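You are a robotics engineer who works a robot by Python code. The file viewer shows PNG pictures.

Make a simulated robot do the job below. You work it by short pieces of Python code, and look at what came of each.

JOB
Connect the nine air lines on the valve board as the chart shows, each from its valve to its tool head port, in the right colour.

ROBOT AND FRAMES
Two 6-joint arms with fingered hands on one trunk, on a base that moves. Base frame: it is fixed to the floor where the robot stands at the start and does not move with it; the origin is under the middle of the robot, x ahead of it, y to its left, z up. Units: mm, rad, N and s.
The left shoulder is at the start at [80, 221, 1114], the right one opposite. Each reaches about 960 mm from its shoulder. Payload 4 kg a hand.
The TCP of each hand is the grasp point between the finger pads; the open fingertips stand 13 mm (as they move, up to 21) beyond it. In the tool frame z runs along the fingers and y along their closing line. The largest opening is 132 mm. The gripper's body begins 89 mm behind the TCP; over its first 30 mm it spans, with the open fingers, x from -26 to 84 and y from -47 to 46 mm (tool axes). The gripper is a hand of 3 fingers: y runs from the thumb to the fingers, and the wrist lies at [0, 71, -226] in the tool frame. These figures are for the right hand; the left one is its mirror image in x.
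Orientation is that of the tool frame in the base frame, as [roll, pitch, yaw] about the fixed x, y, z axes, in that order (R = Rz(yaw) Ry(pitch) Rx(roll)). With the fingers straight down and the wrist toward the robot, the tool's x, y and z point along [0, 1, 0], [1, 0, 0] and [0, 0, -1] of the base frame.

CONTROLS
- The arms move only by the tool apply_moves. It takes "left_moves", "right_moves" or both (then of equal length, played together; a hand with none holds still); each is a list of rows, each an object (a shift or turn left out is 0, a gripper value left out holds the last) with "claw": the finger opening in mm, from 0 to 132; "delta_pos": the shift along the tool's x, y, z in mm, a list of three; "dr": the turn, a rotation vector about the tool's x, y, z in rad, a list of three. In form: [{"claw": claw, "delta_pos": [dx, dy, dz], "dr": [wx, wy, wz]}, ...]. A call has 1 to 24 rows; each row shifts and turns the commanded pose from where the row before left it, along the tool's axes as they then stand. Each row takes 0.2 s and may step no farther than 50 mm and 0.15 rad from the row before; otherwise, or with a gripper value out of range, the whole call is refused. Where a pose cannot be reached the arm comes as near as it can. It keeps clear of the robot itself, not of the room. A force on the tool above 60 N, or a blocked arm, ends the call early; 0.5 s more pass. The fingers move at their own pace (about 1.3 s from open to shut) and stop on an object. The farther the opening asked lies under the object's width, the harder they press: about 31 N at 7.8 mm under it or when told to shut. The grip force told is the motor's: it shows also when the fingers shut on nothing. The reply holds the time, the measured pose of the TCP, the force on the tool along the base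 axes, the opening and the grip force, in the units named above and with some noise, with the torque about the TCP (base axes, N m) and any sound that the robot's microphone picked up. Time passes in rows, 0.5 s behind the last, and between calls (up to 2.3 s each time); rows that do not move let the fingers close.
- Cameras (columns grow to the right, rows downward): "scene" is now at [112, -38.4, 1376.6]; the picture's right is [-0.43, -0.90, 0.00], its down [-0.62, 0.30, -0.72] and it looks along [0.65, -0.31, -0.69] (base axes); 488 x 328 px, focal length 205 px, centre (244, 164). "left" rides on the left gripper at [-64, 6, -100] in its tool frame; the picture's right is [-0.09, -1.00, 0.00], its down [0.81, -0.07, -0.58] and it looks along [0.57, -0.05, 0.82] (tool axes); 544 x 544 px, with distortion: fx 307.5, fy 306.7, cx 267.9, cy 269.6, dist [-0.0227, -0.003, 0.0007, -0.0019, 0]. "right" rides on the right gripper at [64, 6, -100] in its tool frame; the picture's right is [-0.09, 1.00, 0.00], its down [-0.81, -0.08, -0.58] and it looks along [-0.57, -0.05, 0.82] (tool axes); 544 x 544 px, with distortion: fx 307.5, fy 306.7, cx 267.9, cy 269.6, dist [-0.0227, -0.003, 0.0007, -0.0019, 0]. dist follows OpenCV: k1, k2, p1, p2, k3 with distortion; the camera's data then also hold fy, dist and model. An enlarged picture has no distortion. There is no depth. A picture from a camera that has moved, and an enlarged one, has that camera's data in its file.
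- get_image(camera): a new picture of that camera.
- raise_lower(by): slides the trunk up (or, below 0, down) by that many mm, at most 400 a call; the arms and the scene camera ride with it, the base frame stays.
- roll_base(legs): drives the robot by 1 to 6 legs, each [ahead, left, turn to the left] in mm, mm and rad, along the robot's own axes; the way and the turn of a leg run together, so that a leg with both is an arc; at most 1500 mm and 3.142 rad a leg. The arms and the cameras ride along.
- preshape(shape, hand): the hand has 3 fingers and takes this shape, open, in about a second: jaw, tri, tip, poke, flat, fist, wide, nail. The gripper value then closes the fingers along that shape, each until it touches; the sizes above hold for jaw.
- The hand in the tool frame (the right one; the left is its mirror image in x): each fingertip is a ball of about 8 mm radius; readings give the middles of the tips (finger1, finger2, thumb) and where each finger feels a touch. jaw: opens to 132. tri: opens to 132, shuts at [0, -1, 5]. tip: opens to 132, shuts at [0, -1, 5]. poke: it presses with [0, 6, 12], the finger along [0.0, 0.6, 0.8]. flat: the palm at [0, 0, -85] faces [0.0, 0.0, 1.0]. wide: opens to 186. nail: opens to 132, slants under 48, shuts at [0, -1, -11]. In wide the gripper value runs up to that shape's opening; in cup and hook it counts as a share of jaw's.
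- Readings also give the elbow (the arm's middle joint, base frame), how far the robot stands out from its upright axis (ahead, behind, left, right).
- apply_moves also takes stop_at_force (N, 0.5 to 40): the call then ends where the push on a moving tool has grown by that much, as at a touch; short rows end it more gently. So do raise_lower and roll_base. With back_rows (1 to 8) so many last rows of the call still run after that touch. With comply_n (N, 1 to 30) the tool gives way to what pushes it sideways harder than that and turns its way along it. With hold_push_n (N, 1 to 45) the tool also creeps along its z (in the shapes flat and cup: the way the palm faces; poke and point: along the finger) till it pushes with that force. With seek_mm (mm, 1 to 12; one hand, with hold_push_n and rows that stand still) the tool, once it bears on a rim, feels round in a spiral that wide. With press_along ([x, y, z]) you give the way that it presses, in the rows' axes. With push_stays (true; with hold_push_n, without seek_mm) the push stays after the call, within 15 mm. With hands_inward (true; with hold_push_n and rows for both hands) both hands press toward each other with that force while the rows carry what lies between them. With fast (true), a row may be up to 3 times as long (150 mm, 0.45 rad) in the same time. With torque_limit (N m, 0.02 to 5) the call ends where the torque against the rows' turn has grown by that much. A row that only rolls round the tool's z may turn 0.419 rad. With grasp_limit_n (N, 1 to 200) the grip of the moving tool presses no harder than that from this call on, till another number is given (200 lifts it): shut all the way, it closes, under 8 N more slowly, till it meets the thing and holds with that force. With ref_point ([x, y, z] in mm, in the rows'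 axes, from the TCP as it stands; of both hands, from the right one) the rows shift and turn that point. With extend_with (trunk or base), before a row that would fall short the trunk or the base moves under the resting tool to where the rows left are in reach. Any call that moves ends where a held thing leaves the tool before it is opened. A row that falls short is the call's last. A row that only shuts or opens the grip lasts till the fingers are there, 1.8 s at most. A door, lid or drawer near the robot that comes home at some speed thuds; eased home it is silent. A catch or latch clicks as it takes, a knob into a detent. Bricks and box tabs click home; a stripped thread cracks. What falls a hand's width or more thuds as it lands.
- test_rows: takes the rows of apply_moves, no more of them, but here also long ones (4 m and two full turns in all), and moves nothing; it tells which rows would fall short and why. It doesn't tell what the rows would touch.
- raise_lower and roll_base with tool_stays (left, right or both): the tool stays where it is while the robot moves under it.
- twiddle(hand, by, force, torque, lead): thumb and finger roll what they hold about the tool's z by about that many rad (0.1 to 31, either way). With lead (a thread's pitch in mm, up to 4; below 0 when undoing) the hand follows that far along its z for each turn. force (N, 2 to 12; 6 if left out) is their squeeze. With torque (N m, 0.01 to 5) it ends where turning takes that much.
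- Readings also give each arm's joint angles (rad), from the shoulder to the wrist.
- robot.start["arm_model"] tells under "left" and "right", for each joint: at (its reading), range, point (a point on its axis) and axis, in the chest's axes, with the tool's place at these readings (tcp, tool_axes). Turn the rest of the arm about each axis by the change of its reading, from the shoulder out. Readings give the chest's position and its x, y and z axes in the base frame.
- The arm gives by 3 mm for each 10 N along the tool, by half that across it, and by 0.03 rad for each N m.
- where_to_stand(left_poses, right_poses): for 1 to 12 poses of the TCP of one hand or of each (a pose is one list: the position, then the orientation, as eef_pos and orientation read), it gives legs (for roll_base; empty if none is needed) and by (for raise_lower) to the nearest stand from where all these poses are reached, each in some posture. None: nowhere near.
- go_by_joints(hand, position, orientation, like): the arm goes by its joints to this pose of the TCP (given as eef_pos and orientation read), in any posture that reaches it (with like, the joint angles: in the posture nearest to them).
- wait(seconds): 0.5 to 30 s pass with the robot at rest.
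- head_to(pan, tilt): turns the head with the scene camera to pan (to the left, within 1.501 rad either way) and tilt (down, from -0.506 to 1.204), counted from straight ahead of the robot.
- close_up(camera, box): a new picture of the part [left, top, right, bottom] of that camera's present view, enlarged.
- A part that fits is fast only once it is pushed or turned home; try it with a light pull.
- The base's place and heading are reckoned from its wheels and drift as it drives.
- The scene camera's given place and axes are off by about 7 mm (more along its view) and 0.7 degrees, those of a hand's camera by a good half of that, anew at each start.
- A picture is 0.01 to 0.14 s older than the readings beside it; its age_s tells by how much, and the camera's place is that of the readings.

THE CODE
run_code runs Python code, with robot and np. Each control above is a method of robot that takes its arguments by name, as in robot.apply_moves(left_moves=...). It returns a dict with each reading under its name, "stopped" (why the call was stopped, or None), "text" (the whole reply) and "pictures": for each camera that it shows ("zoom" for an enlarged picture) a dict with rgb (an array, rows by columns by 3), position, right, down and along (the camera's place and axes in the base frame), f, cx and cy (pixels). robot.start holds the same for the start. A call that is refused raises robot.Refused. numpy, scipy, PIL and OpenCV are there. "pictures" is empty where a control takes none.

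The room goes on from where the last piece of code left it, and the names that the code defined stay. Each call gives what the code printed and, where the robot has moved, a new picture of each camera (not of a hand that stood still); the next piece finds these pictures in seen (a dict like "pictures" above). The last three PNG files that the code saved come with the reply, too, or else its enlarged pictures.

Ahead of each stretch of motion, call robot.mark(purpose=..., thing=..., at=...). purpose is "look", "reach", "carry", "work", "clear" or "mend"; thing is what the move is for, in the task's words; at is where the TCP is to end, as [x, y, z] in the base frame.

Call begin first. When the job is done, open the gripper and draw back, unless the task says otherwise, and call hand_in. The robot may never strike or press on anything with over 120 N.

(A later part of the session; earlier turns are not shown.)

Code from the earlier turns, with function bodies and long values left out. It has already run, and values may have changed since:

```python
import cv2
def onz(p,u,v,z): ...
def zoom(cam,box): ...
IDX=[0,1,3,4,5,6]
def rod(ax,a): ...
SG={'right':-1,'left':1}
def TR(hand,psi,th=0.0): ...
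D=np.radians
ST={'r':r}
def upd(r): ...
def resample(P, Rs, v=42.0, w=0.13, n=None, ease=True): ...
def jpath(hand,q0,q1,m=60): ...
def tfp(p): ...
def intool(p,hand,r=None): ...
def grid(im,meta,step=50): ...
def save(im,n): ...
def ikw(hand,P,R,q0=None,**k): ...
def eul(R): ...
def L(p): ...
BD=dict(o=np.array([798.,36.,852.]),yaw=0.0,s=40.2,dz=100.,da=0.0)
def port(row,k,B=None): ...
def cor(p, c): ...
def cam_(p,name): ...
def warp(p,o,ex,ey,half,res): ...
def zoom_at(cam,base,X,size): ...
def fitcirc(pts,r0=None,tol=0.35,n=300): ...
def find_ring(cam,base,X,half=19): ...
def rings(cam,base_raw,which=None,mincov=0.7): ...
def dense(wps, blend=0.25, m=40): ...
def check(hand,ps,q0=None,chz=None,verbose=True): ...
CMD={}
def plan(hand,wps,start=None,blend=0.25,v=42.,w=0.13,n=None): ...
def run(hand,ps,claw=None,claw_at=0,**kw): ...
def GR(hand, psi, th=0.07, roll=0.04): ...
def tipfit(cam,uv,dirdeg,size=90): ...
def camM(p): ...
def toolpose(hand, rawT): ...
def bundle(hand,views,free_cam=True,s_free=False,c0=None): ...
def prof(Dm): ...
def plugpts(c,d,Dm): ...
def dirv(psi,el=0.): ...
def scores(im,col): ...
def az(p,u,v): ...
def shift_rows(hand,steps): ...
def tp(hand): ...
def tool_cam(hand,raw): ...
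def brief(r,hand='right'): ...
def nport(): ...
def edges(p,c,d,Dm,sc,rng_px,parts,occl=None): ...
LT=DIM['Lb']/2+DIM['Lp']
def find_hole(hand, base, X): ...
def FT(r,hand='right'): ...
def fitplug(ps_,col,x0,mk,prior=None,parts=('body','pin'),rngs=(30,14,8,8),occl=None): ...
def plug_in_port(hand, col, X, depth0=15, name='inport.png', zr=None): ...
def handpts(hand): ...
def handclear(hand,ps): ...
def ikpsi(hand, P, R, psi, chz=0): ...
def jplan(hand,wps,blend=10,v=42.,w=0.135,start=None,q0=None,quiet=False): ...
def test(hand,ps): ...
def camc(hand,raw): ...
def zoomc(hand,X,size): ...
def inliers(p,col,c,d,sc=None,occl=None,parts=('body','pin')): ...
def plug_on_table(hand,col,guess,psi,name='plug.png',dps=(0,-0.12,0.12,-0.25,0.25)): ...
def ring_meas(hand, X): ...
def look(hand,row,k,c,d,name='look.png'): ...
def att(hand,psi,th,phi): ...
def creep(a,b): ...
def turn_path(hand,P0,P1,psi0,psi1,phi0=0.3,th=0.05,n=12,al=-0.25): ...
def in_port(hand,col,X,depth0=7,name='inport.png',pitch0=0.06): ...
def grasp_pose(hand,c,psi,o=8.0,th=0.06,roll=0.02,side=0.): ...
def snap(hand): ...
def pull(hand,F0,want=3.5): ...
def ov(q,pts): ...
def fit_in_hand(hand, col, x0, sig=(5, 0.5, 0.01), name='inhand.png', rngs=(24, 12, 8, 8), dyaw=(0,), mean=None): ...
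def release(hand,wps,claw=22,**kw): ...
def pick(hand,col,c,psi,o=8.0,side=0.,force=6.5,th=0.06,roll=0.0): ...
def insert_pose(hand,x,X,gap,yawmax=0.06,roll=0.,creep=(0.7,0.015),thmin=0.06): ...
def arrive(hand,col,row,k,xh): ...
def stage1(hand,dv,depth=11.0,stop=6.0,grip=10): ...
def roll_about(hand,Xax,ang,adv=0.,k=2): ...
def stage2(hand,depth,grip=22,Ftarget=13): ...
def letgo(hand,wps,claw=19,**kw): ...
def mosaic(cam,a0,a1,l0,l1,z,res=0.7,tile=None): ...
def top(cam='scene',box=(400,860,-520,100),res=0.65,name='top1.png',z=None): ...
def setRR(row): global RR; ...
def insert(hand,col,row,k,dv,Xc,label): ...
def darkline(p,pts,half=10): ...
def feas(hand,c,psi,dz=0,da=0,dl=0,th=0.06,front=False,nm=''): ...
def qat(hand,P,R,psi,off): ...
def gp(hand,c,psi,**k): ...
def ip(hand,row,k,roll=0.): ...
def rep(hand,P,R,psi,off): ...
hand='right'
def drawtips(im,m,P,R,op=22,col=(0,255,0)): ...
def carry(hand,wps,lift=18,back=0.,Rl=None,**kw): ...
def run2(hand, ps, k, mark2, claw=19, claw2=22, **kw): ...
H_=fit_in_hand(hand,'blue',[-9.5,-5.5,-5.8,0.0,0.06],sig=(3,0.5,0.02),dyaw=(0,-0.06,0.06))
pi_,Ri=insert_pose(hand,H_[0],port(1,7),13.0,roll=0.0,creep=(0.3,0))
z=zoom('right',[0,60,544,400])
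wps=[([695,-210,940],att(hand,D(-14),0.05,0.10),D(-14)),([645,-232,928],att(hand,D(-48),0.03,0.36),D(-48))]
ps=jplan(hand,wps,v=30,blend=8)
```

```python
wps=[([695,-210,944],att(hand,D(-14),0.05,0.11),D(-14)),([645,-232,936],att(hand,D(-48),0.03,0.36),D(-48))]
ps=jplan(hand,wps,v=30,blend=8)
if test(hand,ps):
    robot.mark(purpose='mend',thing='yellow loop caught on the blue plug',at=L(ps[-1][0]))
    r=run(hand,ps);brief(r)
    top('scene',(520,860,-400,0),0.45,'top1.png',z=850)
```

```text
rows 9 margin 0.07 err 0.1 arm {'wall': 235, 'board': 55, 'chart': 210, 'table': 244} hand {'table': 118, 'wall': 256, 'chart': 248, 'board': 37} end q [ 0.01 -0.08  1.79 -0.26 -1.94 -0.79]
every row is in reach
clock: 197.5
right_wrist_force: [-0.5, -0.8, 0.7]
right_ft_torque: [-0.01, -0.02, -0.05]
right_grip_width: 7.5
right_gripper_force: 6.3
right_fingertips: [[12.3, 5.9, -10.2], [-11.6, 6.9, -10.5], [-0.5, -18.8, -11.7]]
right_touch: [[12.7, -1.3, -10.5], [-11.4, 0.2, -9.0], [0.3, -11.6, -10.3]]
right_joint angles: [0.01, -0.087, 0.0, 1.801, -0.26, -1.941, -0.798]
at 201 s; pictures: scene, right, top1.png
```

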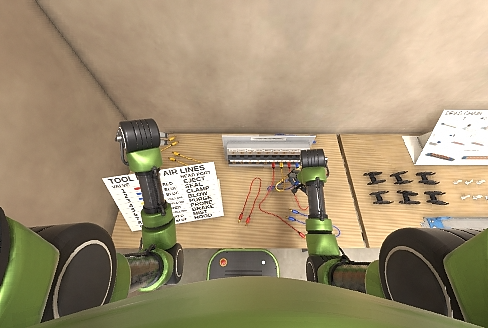

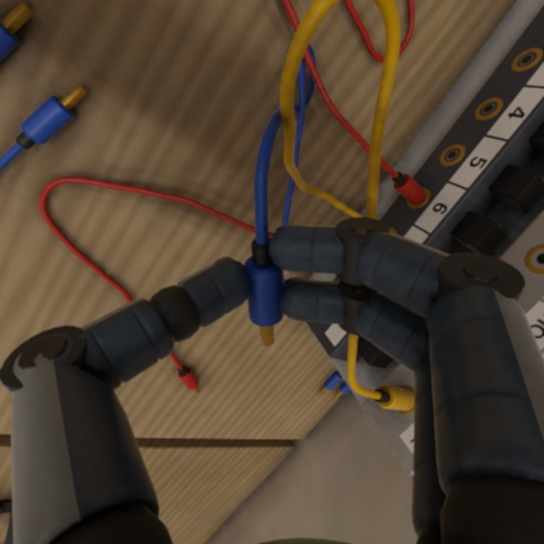

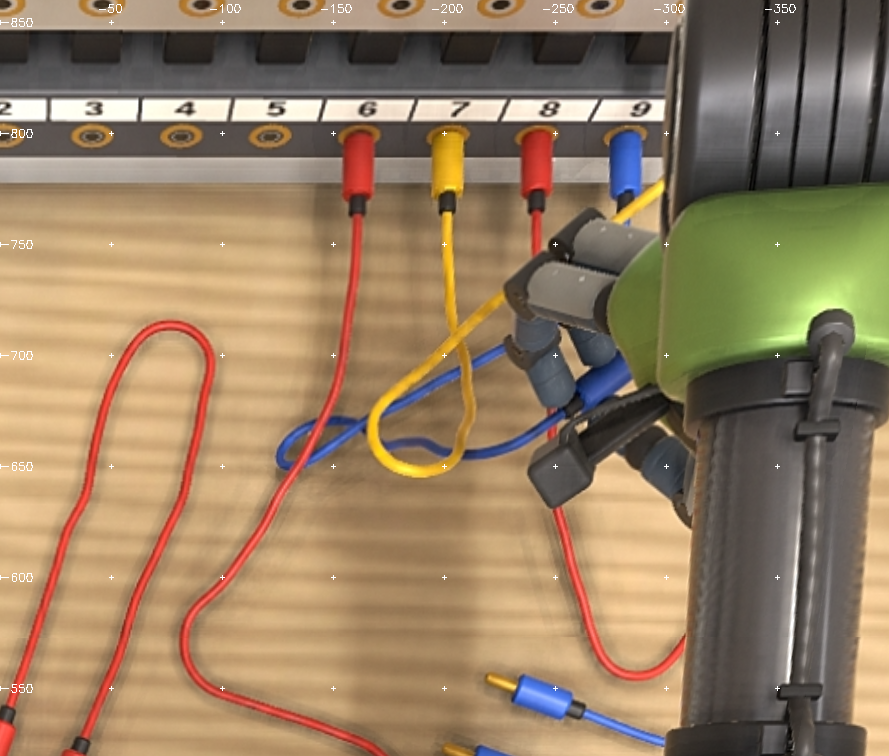

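```python
pr=camc('right',robot.get_image(camera='right')['pictures']['right']);psn=cam_(robot.get_image(camera='scene')['pictures']['scene'],'scene')
print(psn['position'],pr['position'])
def epi(uvs,zs,bg,meta,z0):
    # draw, in the scene top view at height z0, where each hand-camera ray would appear for heights zs
    a1,l1,res=meta;im=np.array(bg).copy();C=psn['position']
    for i,(u,v) in enumerate(uvs):
        pts=[]
        for z in zs:
            X=onz(pr,u,v,z);Y=C+(X-C)*(z0-C[2])/(X[2]-C[2]);pts.append((int((l1-Y[1])/res),int((a1-Y[0])/res)))
        for z,p_ in zip(zs,pts):
            cv2.circle(im,p_,2,(0,255,0) if z%40 else (255,0,255),-1)
        cv2.polylines(im,[np.array(pts)],False,(0,255,0),1);cv2.putText(im,str(i),pts[0],0,0.5,(255,255,255),1)
    return im
M,m=mosaic('scene',580,820,-320,-80,850,res=0.3)
uv=[(373,200),(385,100),(390,20),(325,0),(288,80),(293,170),(330,198),(262,180),(275,120)]
save(epi(uv,list(range(800,961,20)),grid(M,m,step=20),m,850),'top1.png')
save(zoom('right',[200,0,460,260])['rgb'],'right.png')
```

```text
[ 299.293  -12.01  1776.8  ] [ 576.861 -203.195 1026.684]
at 203 s; pictures: top1.png, right.png
```

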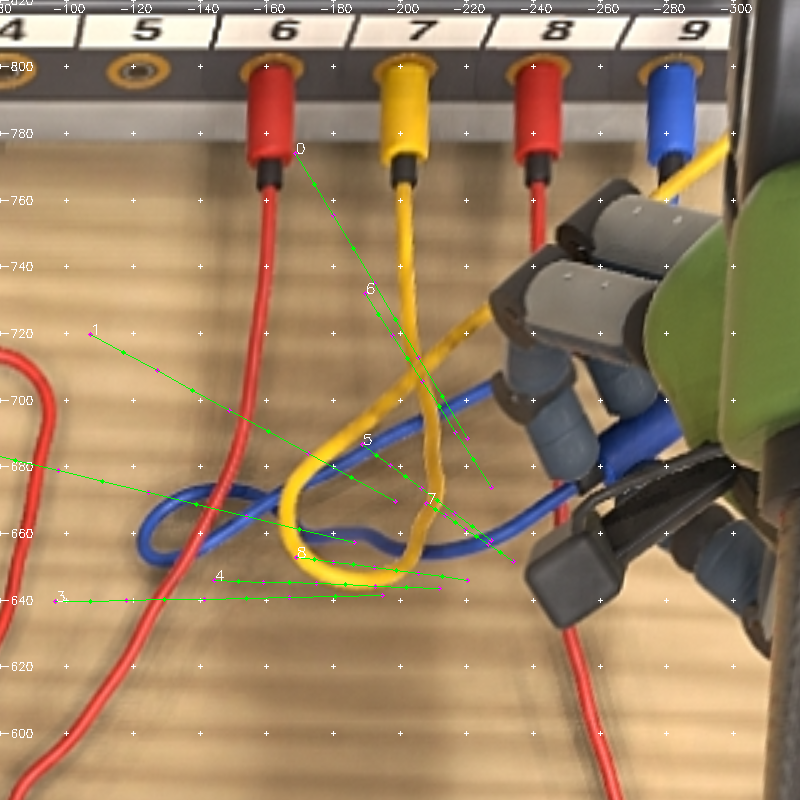

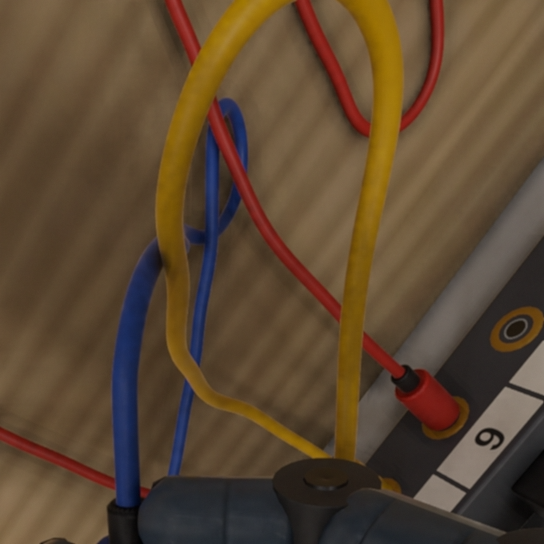

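```python
wps=[([575,-222,918],att(hand,D(-48),0.06,0.42),D(-48)),([555,-175,900],att(hand,D(-35),0.10,0.38),D(-35))]
ps=jplan(hand,wps,v=28,blend=8)
if test(hand,ps):
    r=run(hand,ps);brief(r)
    top('scene',(480,860,-400,0),0.45,'top1.png',z=850)
```

```text
rows 7 margin 0.07 err 0.1 arm {'wall': 333, 'board': 147, 'chart': 293, 'table': 207} hand {'table': 81, 'wall': 334, 'chart': 232, 'board': 116} end q [-0.22 -0.34  1.91 -0.28 -1.75 -0.71]
every row is in reach
clock: 204.5
right_wrist_force: [-0.8, -0.5, -0.8]
right_ft_torque: [0.02, 0.03, -0.01]
right_grip_width: 7.2
right_gripper_force: 6.7
right_fingertips: [[12.7, 4.7, -10.7], [-11.6, 6.9, -10.5], [0.1, -17.7, -11.8]]
right_touch: [[11.3, -0.9, -6.7], [-11.4, 1.2, -10.3], [-1.5, -11.8, -9.6]]
right_joint angles: [-0.225, -0.346, 0.0, 1.92, -0.276, -1.759, -0.71]
at 205 s; pictures: scene, right, top1.png
```

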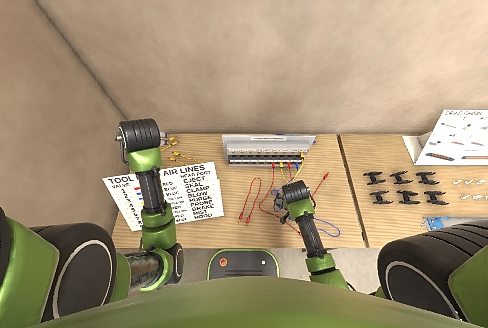

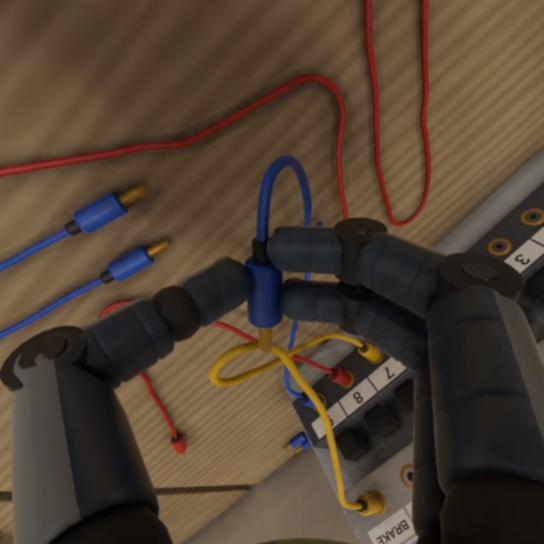

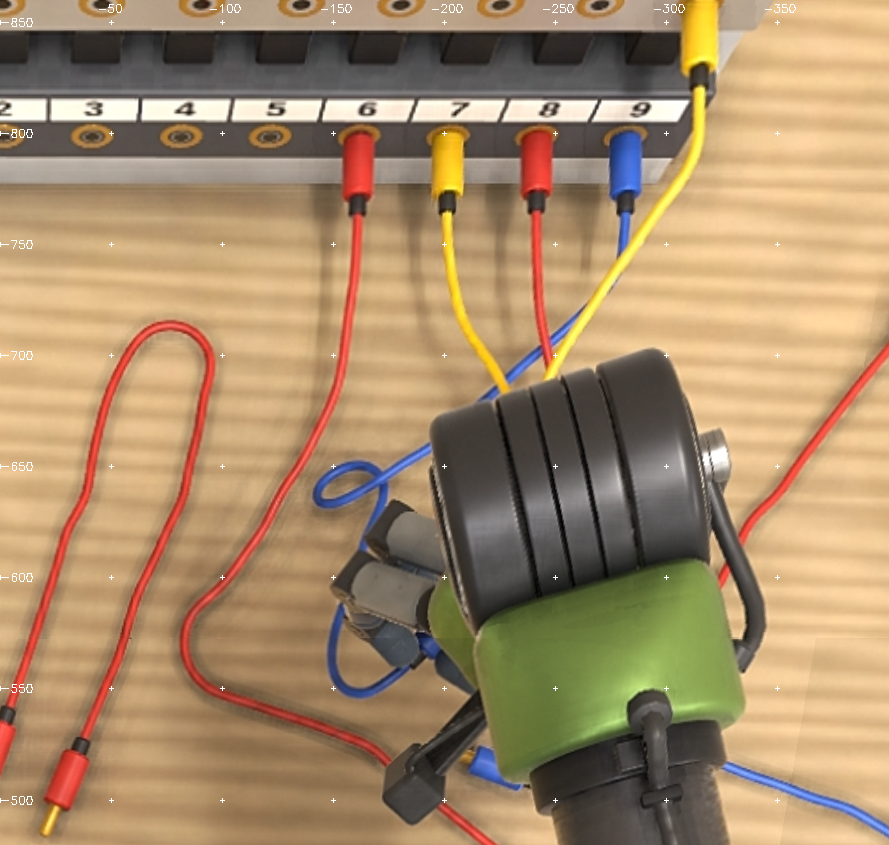

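```python
H_=fit_in_hand(hand,'blue',[-9.9,-5.0,-5.9,-0.05,0.06],sig=(3,0.5,0.03),dyaw=(0,-0.06,0.06))
save(snap(hand),'snap.png')
```

```text
in hand [-10.6  -5.5  -5.9] yaw -4.0 el 3.2 tip [-38.5  -7.5  -4.4] inl 110 of 163 0.98
at 205 s; pictures: inhand.png, snap.png
```

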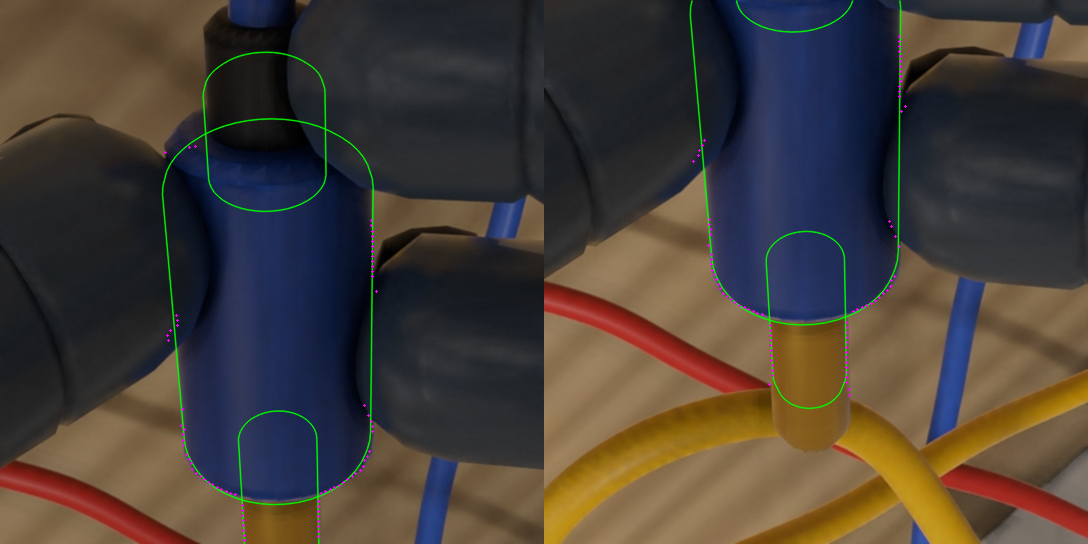

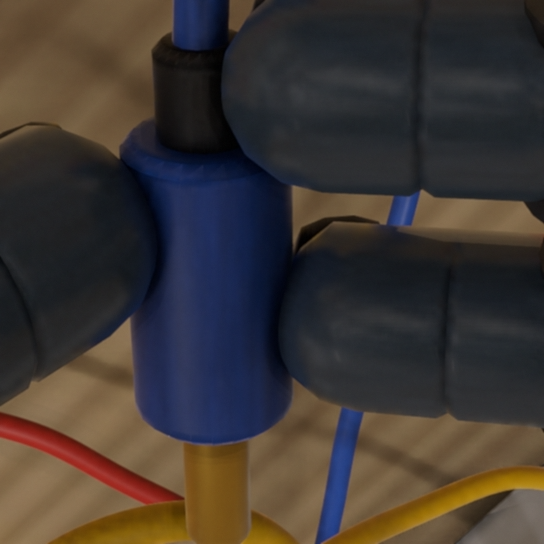

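```python
for e0 in(-0.15,-0.3):
    H_=fit_in_hand(hand,'blue',[-8.5,-5.0,-7.5,-0.05,e0],sig=(5,3,0.5),dyaw=(0,),name='inhand%d.png'%int(-e0*20))
```

```text
in hand [-9.2 -5.3 -5.7] yaw -3.6 el -10.8 tip [-36.6  -7.  -11. ] inl 128 of 174 0.66
in hand [-9.4 -5.4 -6.2] yaw -3.8 el -3.0 tip [-37.3  -7.3  -7.7] inl 136 of 156 0.66
at 205 s; pictures: inhand3.png, inhand6.png
```

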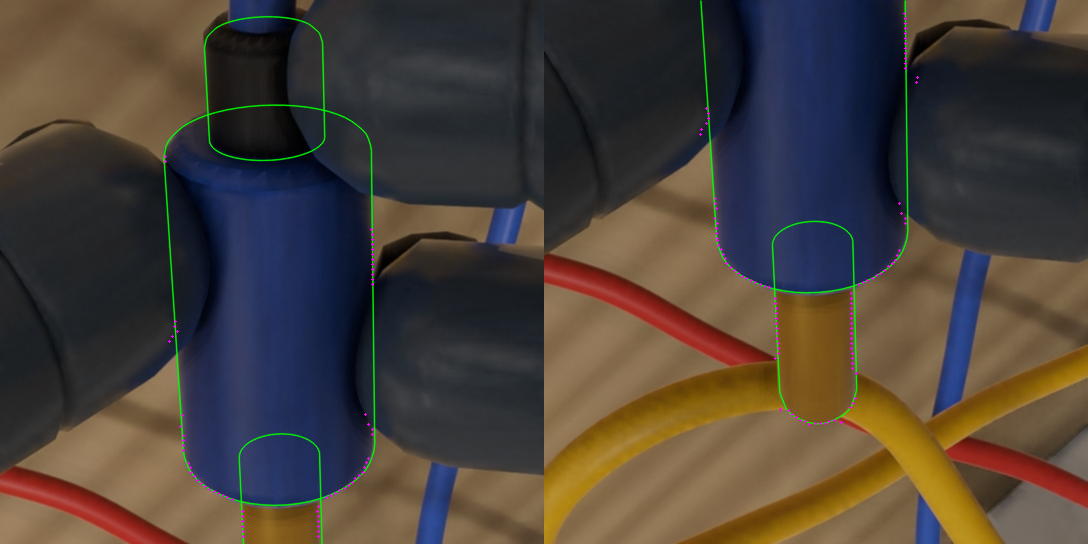

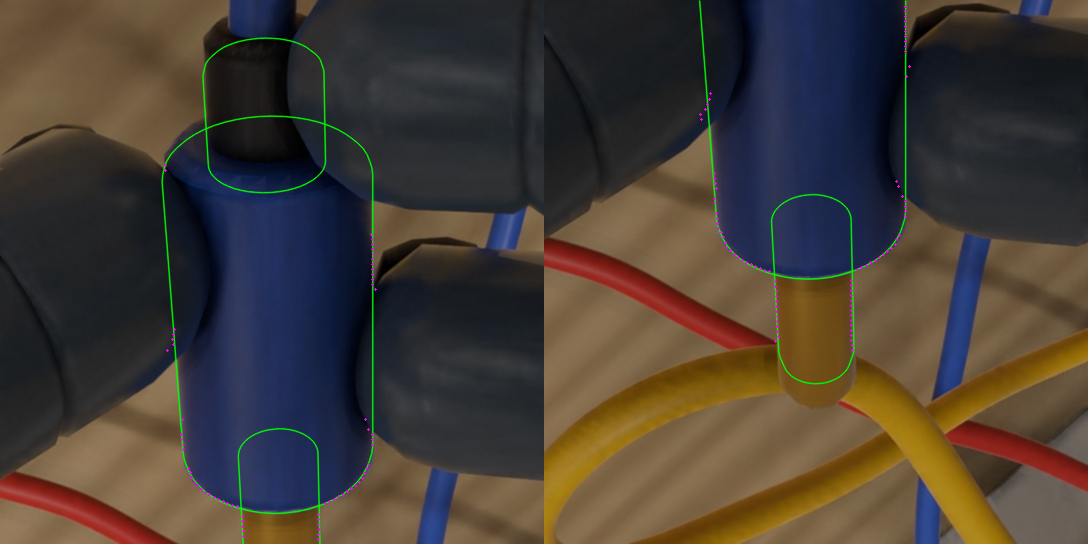

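```python
xh=np.array([-9.2,-5.3,-5.7,D(-3.6),D(-10.8)])
def insert_pose2(hand,x,X,gap,th,yawmax=0.06,roll=0.):
    sg=SG[hand];c=x[:3];d=np.array([sg*np.cos(x[3])*np.cos(x[4]),np.sin(x[3])*np.cos(x[4]),np.sin(x[4])])
    n=nport();R0=TR(hand,BD['yaw'],th);v=R0@d;yw=np.arctan2(v[1],v[0])-BD['yaw']
    R=rod(n,roll)@rod(np.array([0,0,1.]),-np.clip(yw*0.8,-yawmax,yawmax))@R0
    return X-n*gap-R@(c+d*LT),R
pi_,Ri=insert_pose2(hand,xh,port(1,7)+[0,-0.6,0],13.0,-0.12)
wps=[([640,-160,925],att(hand,D(-18),0.10,0.22),D(-18)),([700,-178,944],att(hand,D(-4),0.0,0.04),D(-4)),(pi_,Ri)]
ps=jplan(hand,wps,v=30,blend=8);print(pi_)
if test(hand,ps):
    robot.mark(purpose='carry',thing='blue line from valve 9 to HOOD port',at=L(pi_))
    r=run(hand,ps,grasp_limit_n=8);brief(r)
    setRR(1)
    x,c,d=fit_in_hand(hand,'blue',xh,sig=(1.0,1.5,0.3),mean=xh,dyaw=(0,))
    dv,Xc=look(hand,1,7,c,d);print('world pitch',np.degrees((CMD[hand][1]@d)[2]).round(1),'yaw',np.degrees((CMD[hand][1]@d)[1]-BD['yaw']).round(1))
```

```text
rows 9 margin 0.15 err 0.1 arm {'wall': 210, 'board': 42, 'chart': 207, 'table': 205} hand {'table': 85, 'wall': 226, 'chart': 211, 'board': 23} end q [-0.23  0.33  1.26 -0.68 -1.78 -1.53]
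[ 740.948 -193.652  941.3  ]
every row is in reach
clock: 207.1
right_wrist_force: [0.2, -0.6, 0.0]
right_ft_torque: [0.0, -0.01, 0.03]
right_grip_width: 7.7
right_gripper_force: 8.2
right_fingertips: [[12.7, 4.7, -10.7], [-11.9, 6.9, -11.5], [-0.2, -18.1, -13.0]]
right_touch: [[11.3, -1.5, -6.2], [-10.6, 1.0, -11.2], [-0.7, -12.6, -9.9]]
right_joint angles: [-0.227, 0.309, 0.0, 1.297, -0.688, -1.796, -1.539]
in hand [-9.1 -5.1 -6.3] yaw -4.2 el -12.2 tip [-36.4  -7.1 -12.2] inl 184 of 205 0.45
ring off [ 0.  -1.3 -1.2] r 9.273 cov 1.0 range diff 0.7
port - tip [13.3 -0.4 -2.7] port [ 792.3 -199.   946.3]
world pitch 5.3 yaw -1.3
at 207 s; pictures: scene, right, inhand.png, look.png
```

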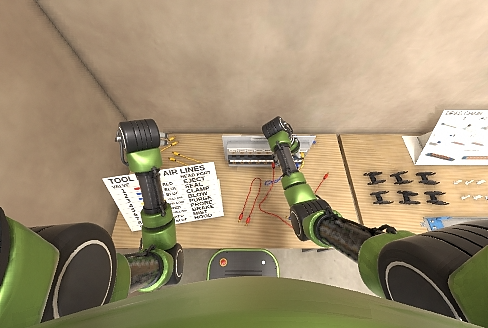

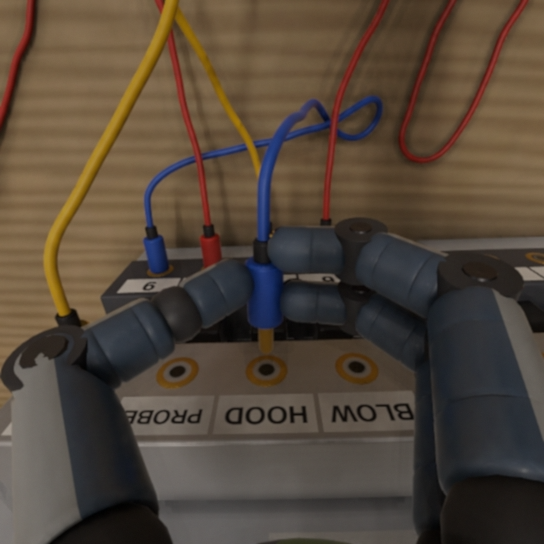

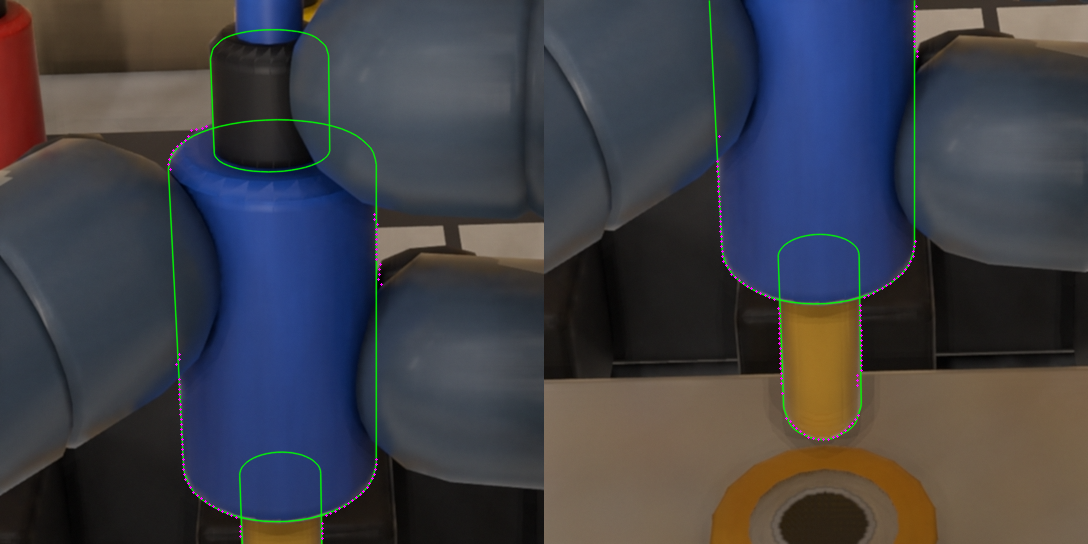

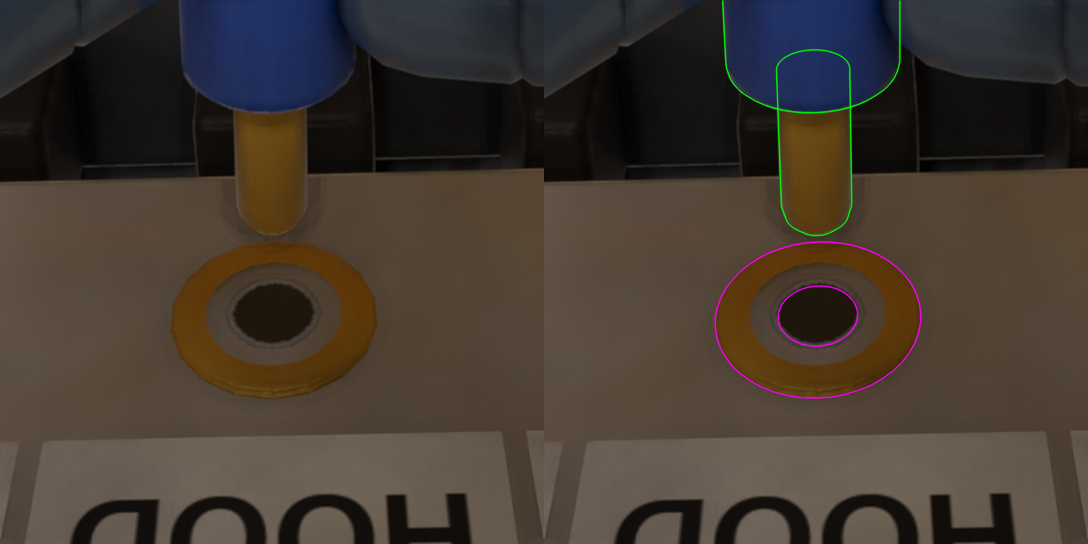

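```python
robot.mark(purpose='work',thing='blue line into HOOD port',at=L(Xc+[-23,5,-6]))
r=stage1(hand,dv+[0,0,0.7],depth=7.5,stop=5.0,grip=9)
x,X1=in_port(hand,'blue',Xc,depth0=float(np.clip(ST['depth']+0.5,2,12)),pitch0=0.09)
```

```text
F (array([-5.412,  0.021, -0.6  ]), array([ 0.018, -0.026,  0.01 ])) grip 7.3 9.1 [[12.5, -0.8, -5.2], [-11.2, 0.7, -10.9], [-0.9, -10.7, -10.2]] depth by arm 3.2 None
ring (array([ 793.3, -198.8,  949.1]), 0.89) depth 4.3 yaw,pitch [-1.3  8.7] [ 0.  -0.1] inl 39 57
at 210 s; pictures: scene, right, inport.png
```

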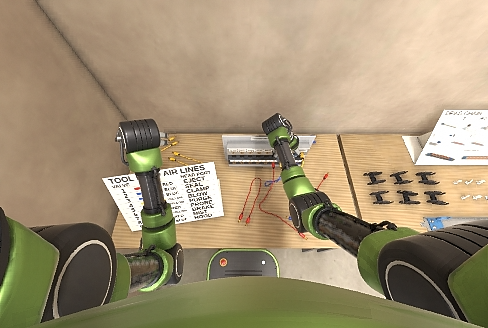

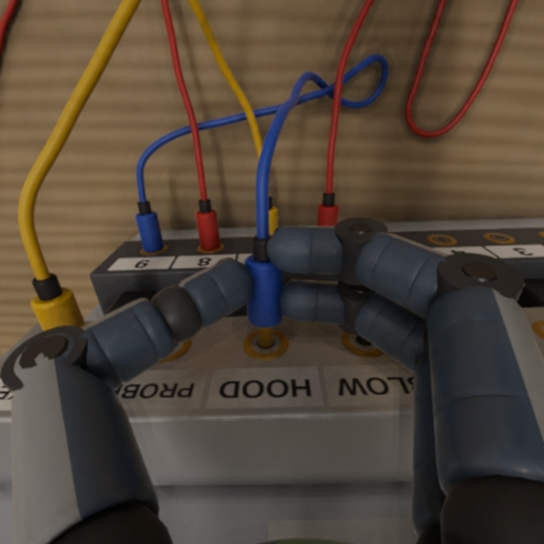

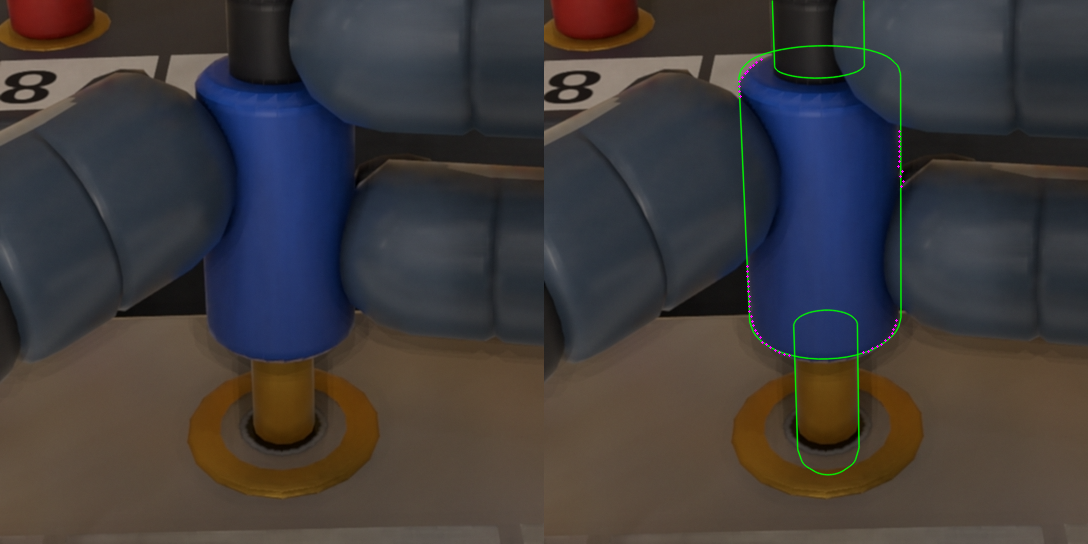

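```python
def pitch_about(hand,pt,ang,shift,k=3):
    T,A=CMD[hand];P=T+A@np.array(pt,float);ax=np.cross(nport(),[0,0,1.]);ps=[(T,A)]
    for i in range(1,k+1):
        Q=rod(ax,ang*i/k);ps.append((P+Q@(T-P)+np.array(shift)*i/k,Q@A))
    return ps
ps=pitch_about(hand,[-5.5,-5,-8],0.13,nport()*1.5+[0,0,3.0],k=3)
print(ps[-1][1][:,2],ps[-1][0]-ps[0][0])
r=run(hand,ps+[ps[-1]]);print(FT(r,hand),r[hand+'_touch'])
x,X1=in_port(hand,'blue',Xc,depth0=7,pitch0=0.02)
```

```text
[ 0.01  -0.006 -1.   ] [2.5   0.025 2.198]
off target [-4.01   0.928  0.492] 0.006539920708651847
(array([-5.824,  0.008, -0.3  ]), array([ 0.005, -0.019, -0.01 ])) [[9.6, -1.0, -4.8], [-8.8, 0.3, -6.1], [-0.8, -10.9, -9.5]]
Traceback (most recent call last):
  File "code71", line 13, in in_port
    n=nport();o=ring_meas(hand,X)
                ~~~~~~~~~^^^^^^^^
  File "code64", line 7, in ring_meas
    p=zoomc(hand,X,90)
  File "code59", line 7, in zoomc
    base=camc(hand,robot.get_image(camera=hand)['pictures'][hand]);return camc(hand,zoom_at(hand,base,X,size))
  File "code59", line 3, in camc
    q,_,_=tool_cam(hand,raw);T,A=CMD[hand];p=dict(q);p['position']=T+A@q['position']
                                 ~~~^^^^^^
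KeyError: 'right'
at 211 s; pictures: scene, right
```

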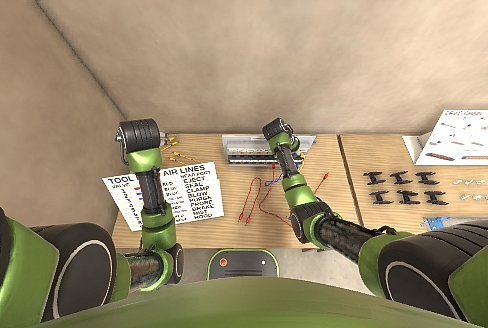

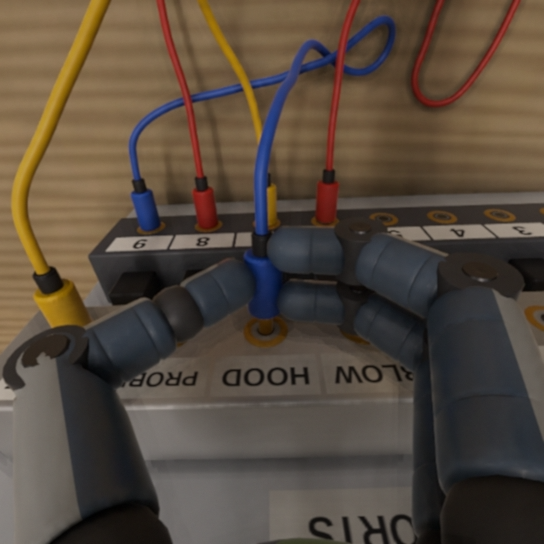

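```python
CMD[hand]=ps[-1]
x,X1=in_port(hand,'blue',Xc,depth0=5,pitch0=0.02)
print(ST['r']['right_fingertips'],ST['r']['right_grip_width'],ST['r']['right_gripper_force'])
save(snap(hand),'snap.png')
```

```text
ring (array([ 793.4, -199. ,  948.8]), 0.86) depth 5.2 yaw,pitch [-0.3  7.1] [ 0.4 -0.3] inl 38 47
[[12.7, 4.7, -10.7], [-12.3, 6.6, -11.0], [-0.5, -17.3, -12.9]] 6.2 9.0
at 211 s; pictures: inport.png, snap.png
```

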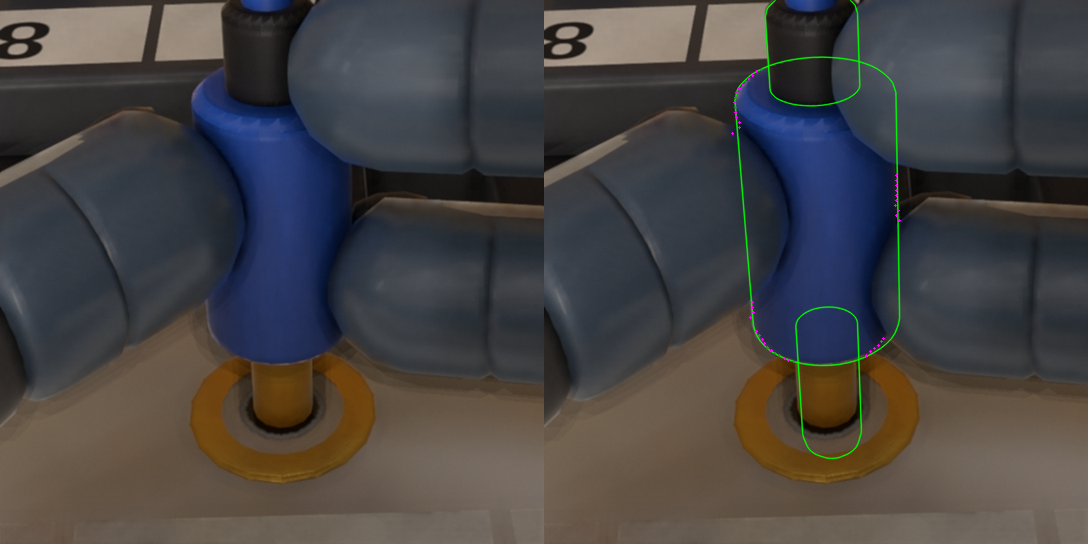

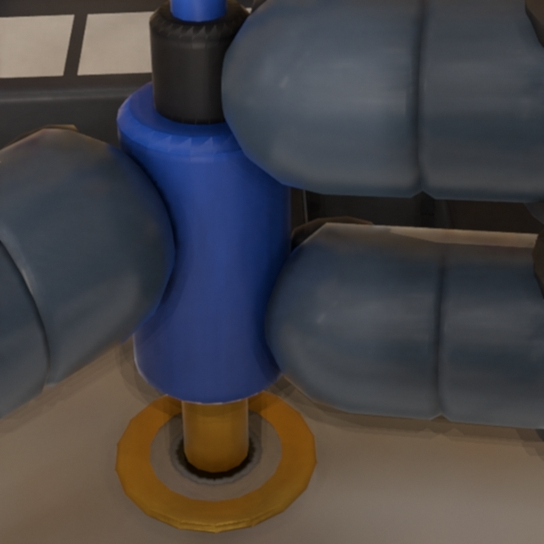

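```python
T,A=CMD[hand];n=nport()
steps=[-n*1.0+[0,0,1.0],[0,0,1.5]+n*0.3,n*0.7]
r=upd(robot.apply_moves(right_moves=shift_rows(hand,steps)+[{},{}]));CMD[hand]=(T+np.sum(steps,0),A)
print(FT(r,hand),r[hand+'_touch'],r['right_grip_width'])
x,X1=in_port(hand,'blue',Xc,depth0=6,pitch0=0.02)
```

```text
(array([-3.792,  0.211, -1.18 ]), array([-0.025,  0.014,  0.02 ])) [[8.8, -0.6, -3.7], [-7.7, -0.3, -5.0], [-0.9, -11.4, -8.8]] 5.3
ring (array([ 793.4, -199.1,  949. ]), 0.83) depth 5.3 yaw,pitch [-0.5  4.6] [ 0.1 -0.2] inl 34 46
at 212 s; pictures: scene, inport.png
```

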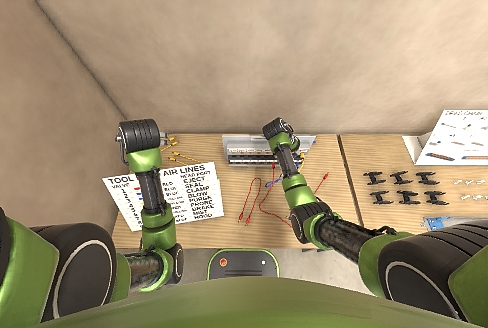

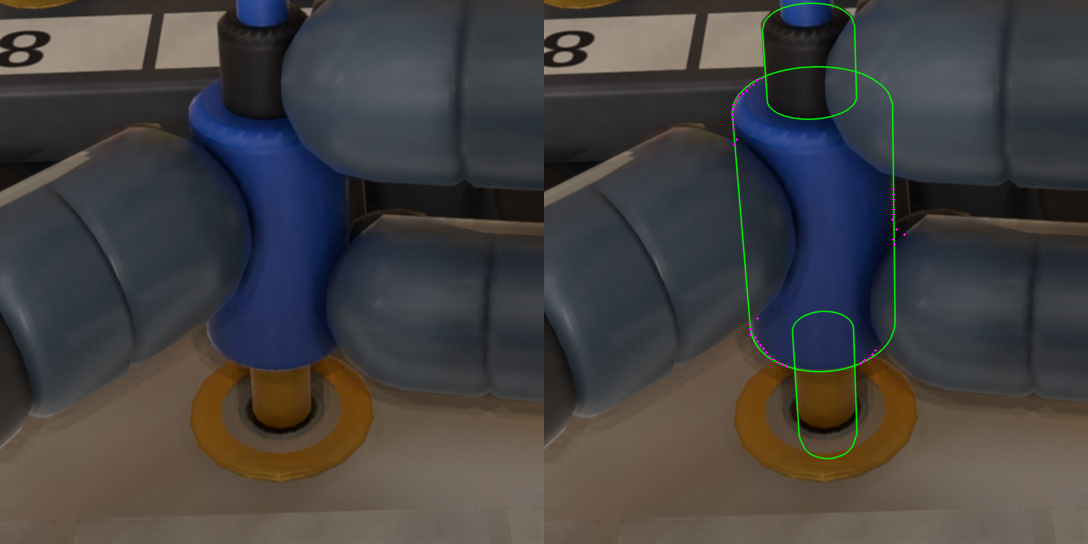

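```python
T,A=CMD[hand]
steps=[n*0.8+[0,0,0.7],n*1.1+[0,0,0.3],n*1.1,n*1.1]
r=upd(robot.apply_moves(right_moves=shift_rows(hand,steps)+[{},{}],grasp_limit_n=10));CMD[hand]=(T+np.sum(steps,0),A)
print(FT(r,hand),r[hand+'_touch'],r['right_grip_width'],r['stopped'],r.get('heard'))
x,X1=in_port(hand,'blue',Xc,depth0=7,pitch0=0.02)
```

```text
(array([-4.092, -0.342, -1.13 ]), array([ 0.001,  0.032, -0.02 ])) [[8.9, -0.5, -4.0], [-8.0, -0.7, -3.8], [-0.2, -11.1, -9.3]] 5.2 None None
ring (array([ 793.3, -199.2,  950. ]), 0.61) depth 8.7 yaw,pitch [-0.6  4.3] [ 0.1 -0.2] inl 32 46
at 213 s; pictures: scene, right, inport.png
```

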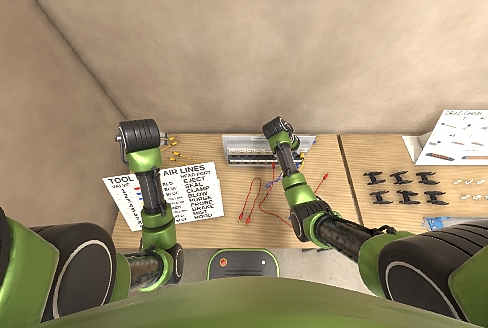

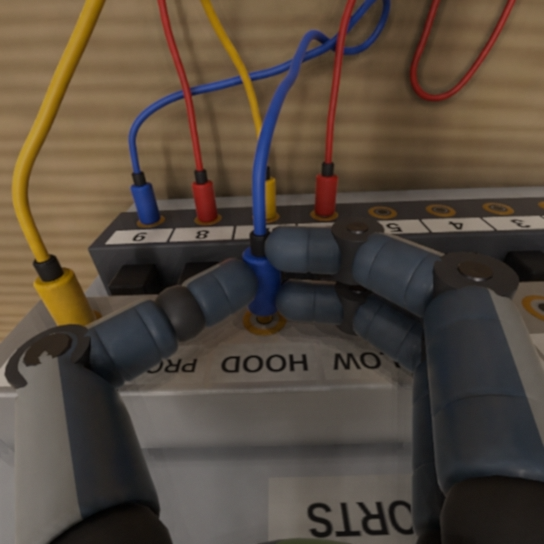

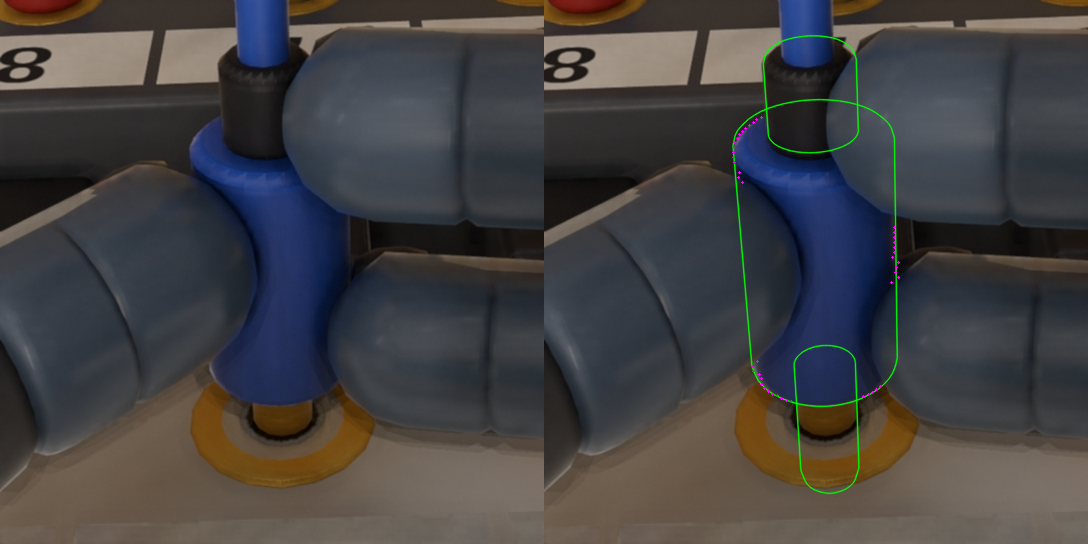

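```python
r=stage2(hand,8.7,grip=16,Ftarget=12);s1=snap(hand)
if ST['snap']:
    r=pull(hand,max(0,-FT(r,hand)[0]@n),want=4.0);s2=snap(hand);save(np.concatenate([s1,s2],1),'snap.png')
else: save(s1,'snap.png')
```

```text
home: ['heard: snap'] None F (array([-14.119,   1.174,   0.62 ]), array([-0.043, -0.033, -0.02 ])) grip 4.0 15.9 [[9.7, -1.0, -3.4], [-8.3, 0.3, -3.4], [-0.3, -10.8, -8.5]] [ 771.94  -194.15   944.016]
pull [2.436 0.755 1.06 ] grip 14.0 2.5 cmd [ 769.573 -193.921  944.708] meas [ 768.832 -192.796  947.4  ] None None
at 217 s; pictures: scene, right, snap.png
```

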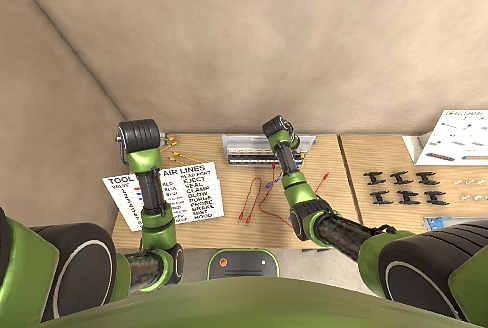

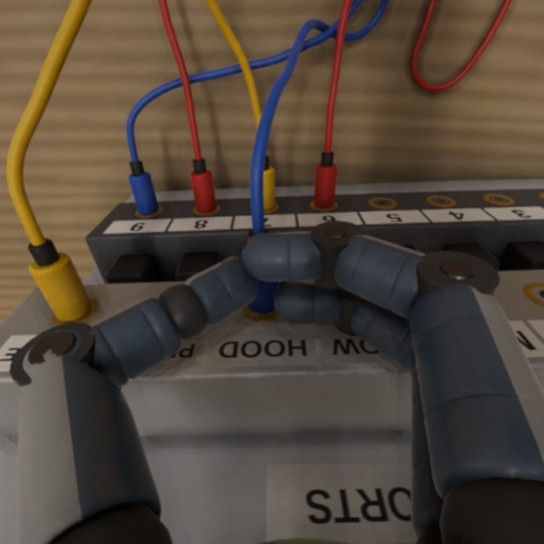

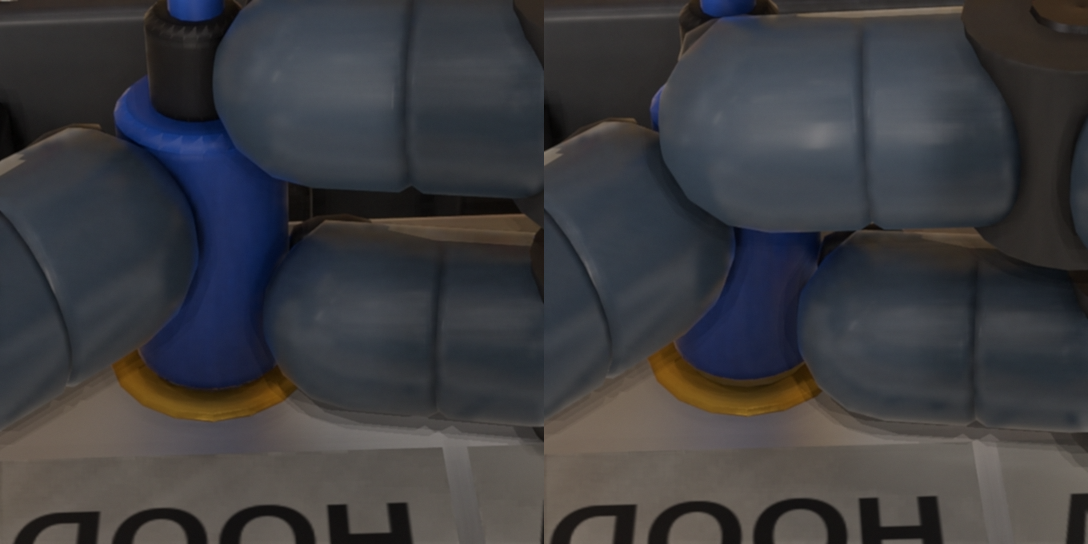

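```python
top('scene',(380,620,-400,-40),0.4,'top1.png')
c0=np.array([448,-275,804.]);psi0=D(-128)
pg,Rg=grasp_pose(hand,c0,psi0,roll=0.03)
wps=[([640,-200,975],att(hand,D(-30),0.2,0.36),D(-30)),([505,-245,900],att(hand,D(-95),0.06,0.36),D(-95)),(pg+[0,0,34],att(hand,psi0,0.06,0.10),psi0)]
ps=letgo(hand,wps,v=42,blend=10)
for p_,R_ in ps: print(p_.round(),end=' ')
print();print(ST['info']['QQ'][::20][:,IDX].round(2))
test(hand,ps+[(pg,Rg)])
```

```text
rows 21 margin 0.09 err 0.1 arm {'wall': 198, 'board': 46, 'chart': 220, 'table': 147} hand {'table': 19, 'wall': 225, 'chart': 249, 'board': 10} end q [ 0.25 -0.37  1.71  0.2  -1.91  0.45]
[ 770. -194.  945.] [ 771. -194.  945.] [ 771. -194.  947.] [ 770. -194.  953.] [ 761. -194.  965.] [ 745. -195.  971.] [ 724. -196.  972.] [ 703. -197.  973.] [ 680. -198.  974.] [ 657. -199.  974.] [ 636. -202.  971.] [ 619. -207.  963.] [ 603. -212.  954.] [ 587. -218.  945.] [ 571. -223.  937.] [ 555. -228.  928.] [ 539. -234.  919.] [ 524. -239.  911.] [ 510. -244.  901.] [ 497. -249.  889.] [ 485. -254.  874.] [ 475. -259.  861.] [ 465. -264.  847.] [ 457. -268.  837.] [ 453. -269.  832.] 
[[-0.22  0.31  1.32 -0.7  -1.72 -1.48]
 [-0.2   0.15  1.61 -0.63 -1.79 -1.36]
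 [-0.17 -0.03  1.83 -0.5  -1.84 -1.12]
 [-0.13 -0.18  1.97 -0.38 -1.87 -0.87]
 [-0.1  -0.27  2.   -0.29 -1.88 -0.63]
 [-0.07 -0.34  2.01 -0.2  -1.88 -0.39]
 [-0.04 -0.4   2.01 -0.11 -1.88 -0.15]
 [-0.01 -0.44  1.98 -0.03 -1.88  0.08]
 [ 0.1  -0.42  1.87  0.09 -1.9   0.28]]
every row is in reach
at 217 s; pictures: scene, top1.png
```

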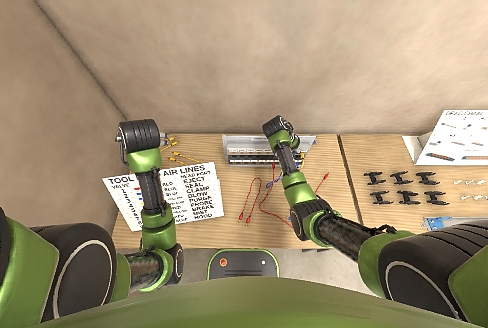

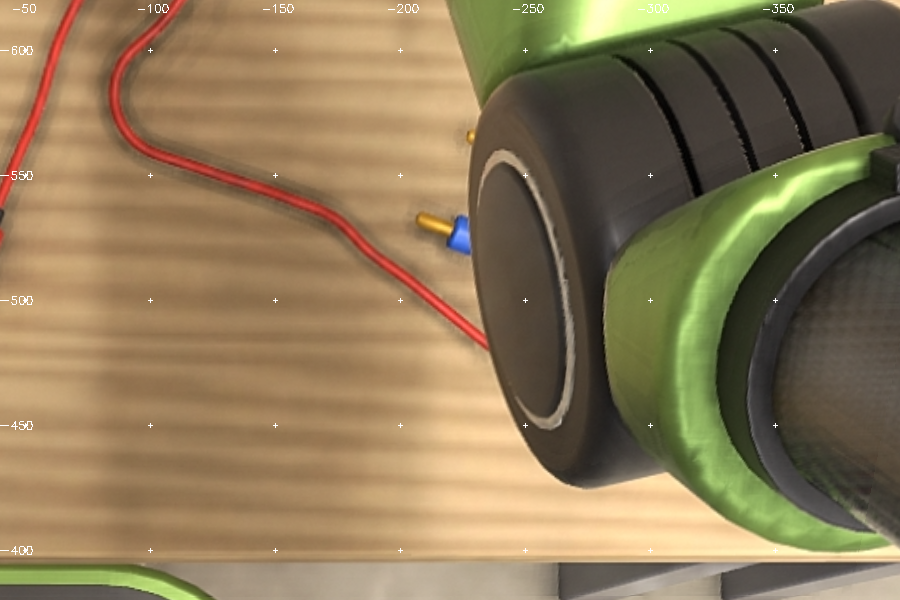

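```python
robot.mark(purpose='clear',thing='blue line in HOOD port',at=L(ps[4][0]))
r=run2(hand,ps,4,dict(purpose='reach',thing='free end of red line from valve 6',at=L(pg)),claw=24,claw2=None);brief(r)
c1,psi1=plug_on_table(hand,'red',c0,psi0)
top('scene',(400,900,-480,80),0.62,'top1.png',z=830)
```

```text
clock: 222.9
right_wrist_force: [0.1, 0.2, -0.3]
right_ft_torque: [0.0, 0.0, 0.01]
right_grip_width: 24.1
right_gripper_force: 0.1
right_fingertips: [[12.6, 19.0, -10.9], [-11.9, 19.0, -10.1], [0.2, -20.9, -11.8]]
right_joint angles: [0.255, -0.372, 0.0, 1.726, 0.194, -1.925, 0.445]
plug [ 445.574 -273.655] -130.1 inl 65 of 115 1.55
at 223 s; pictures: scene, right, plug.png, top1.png
```

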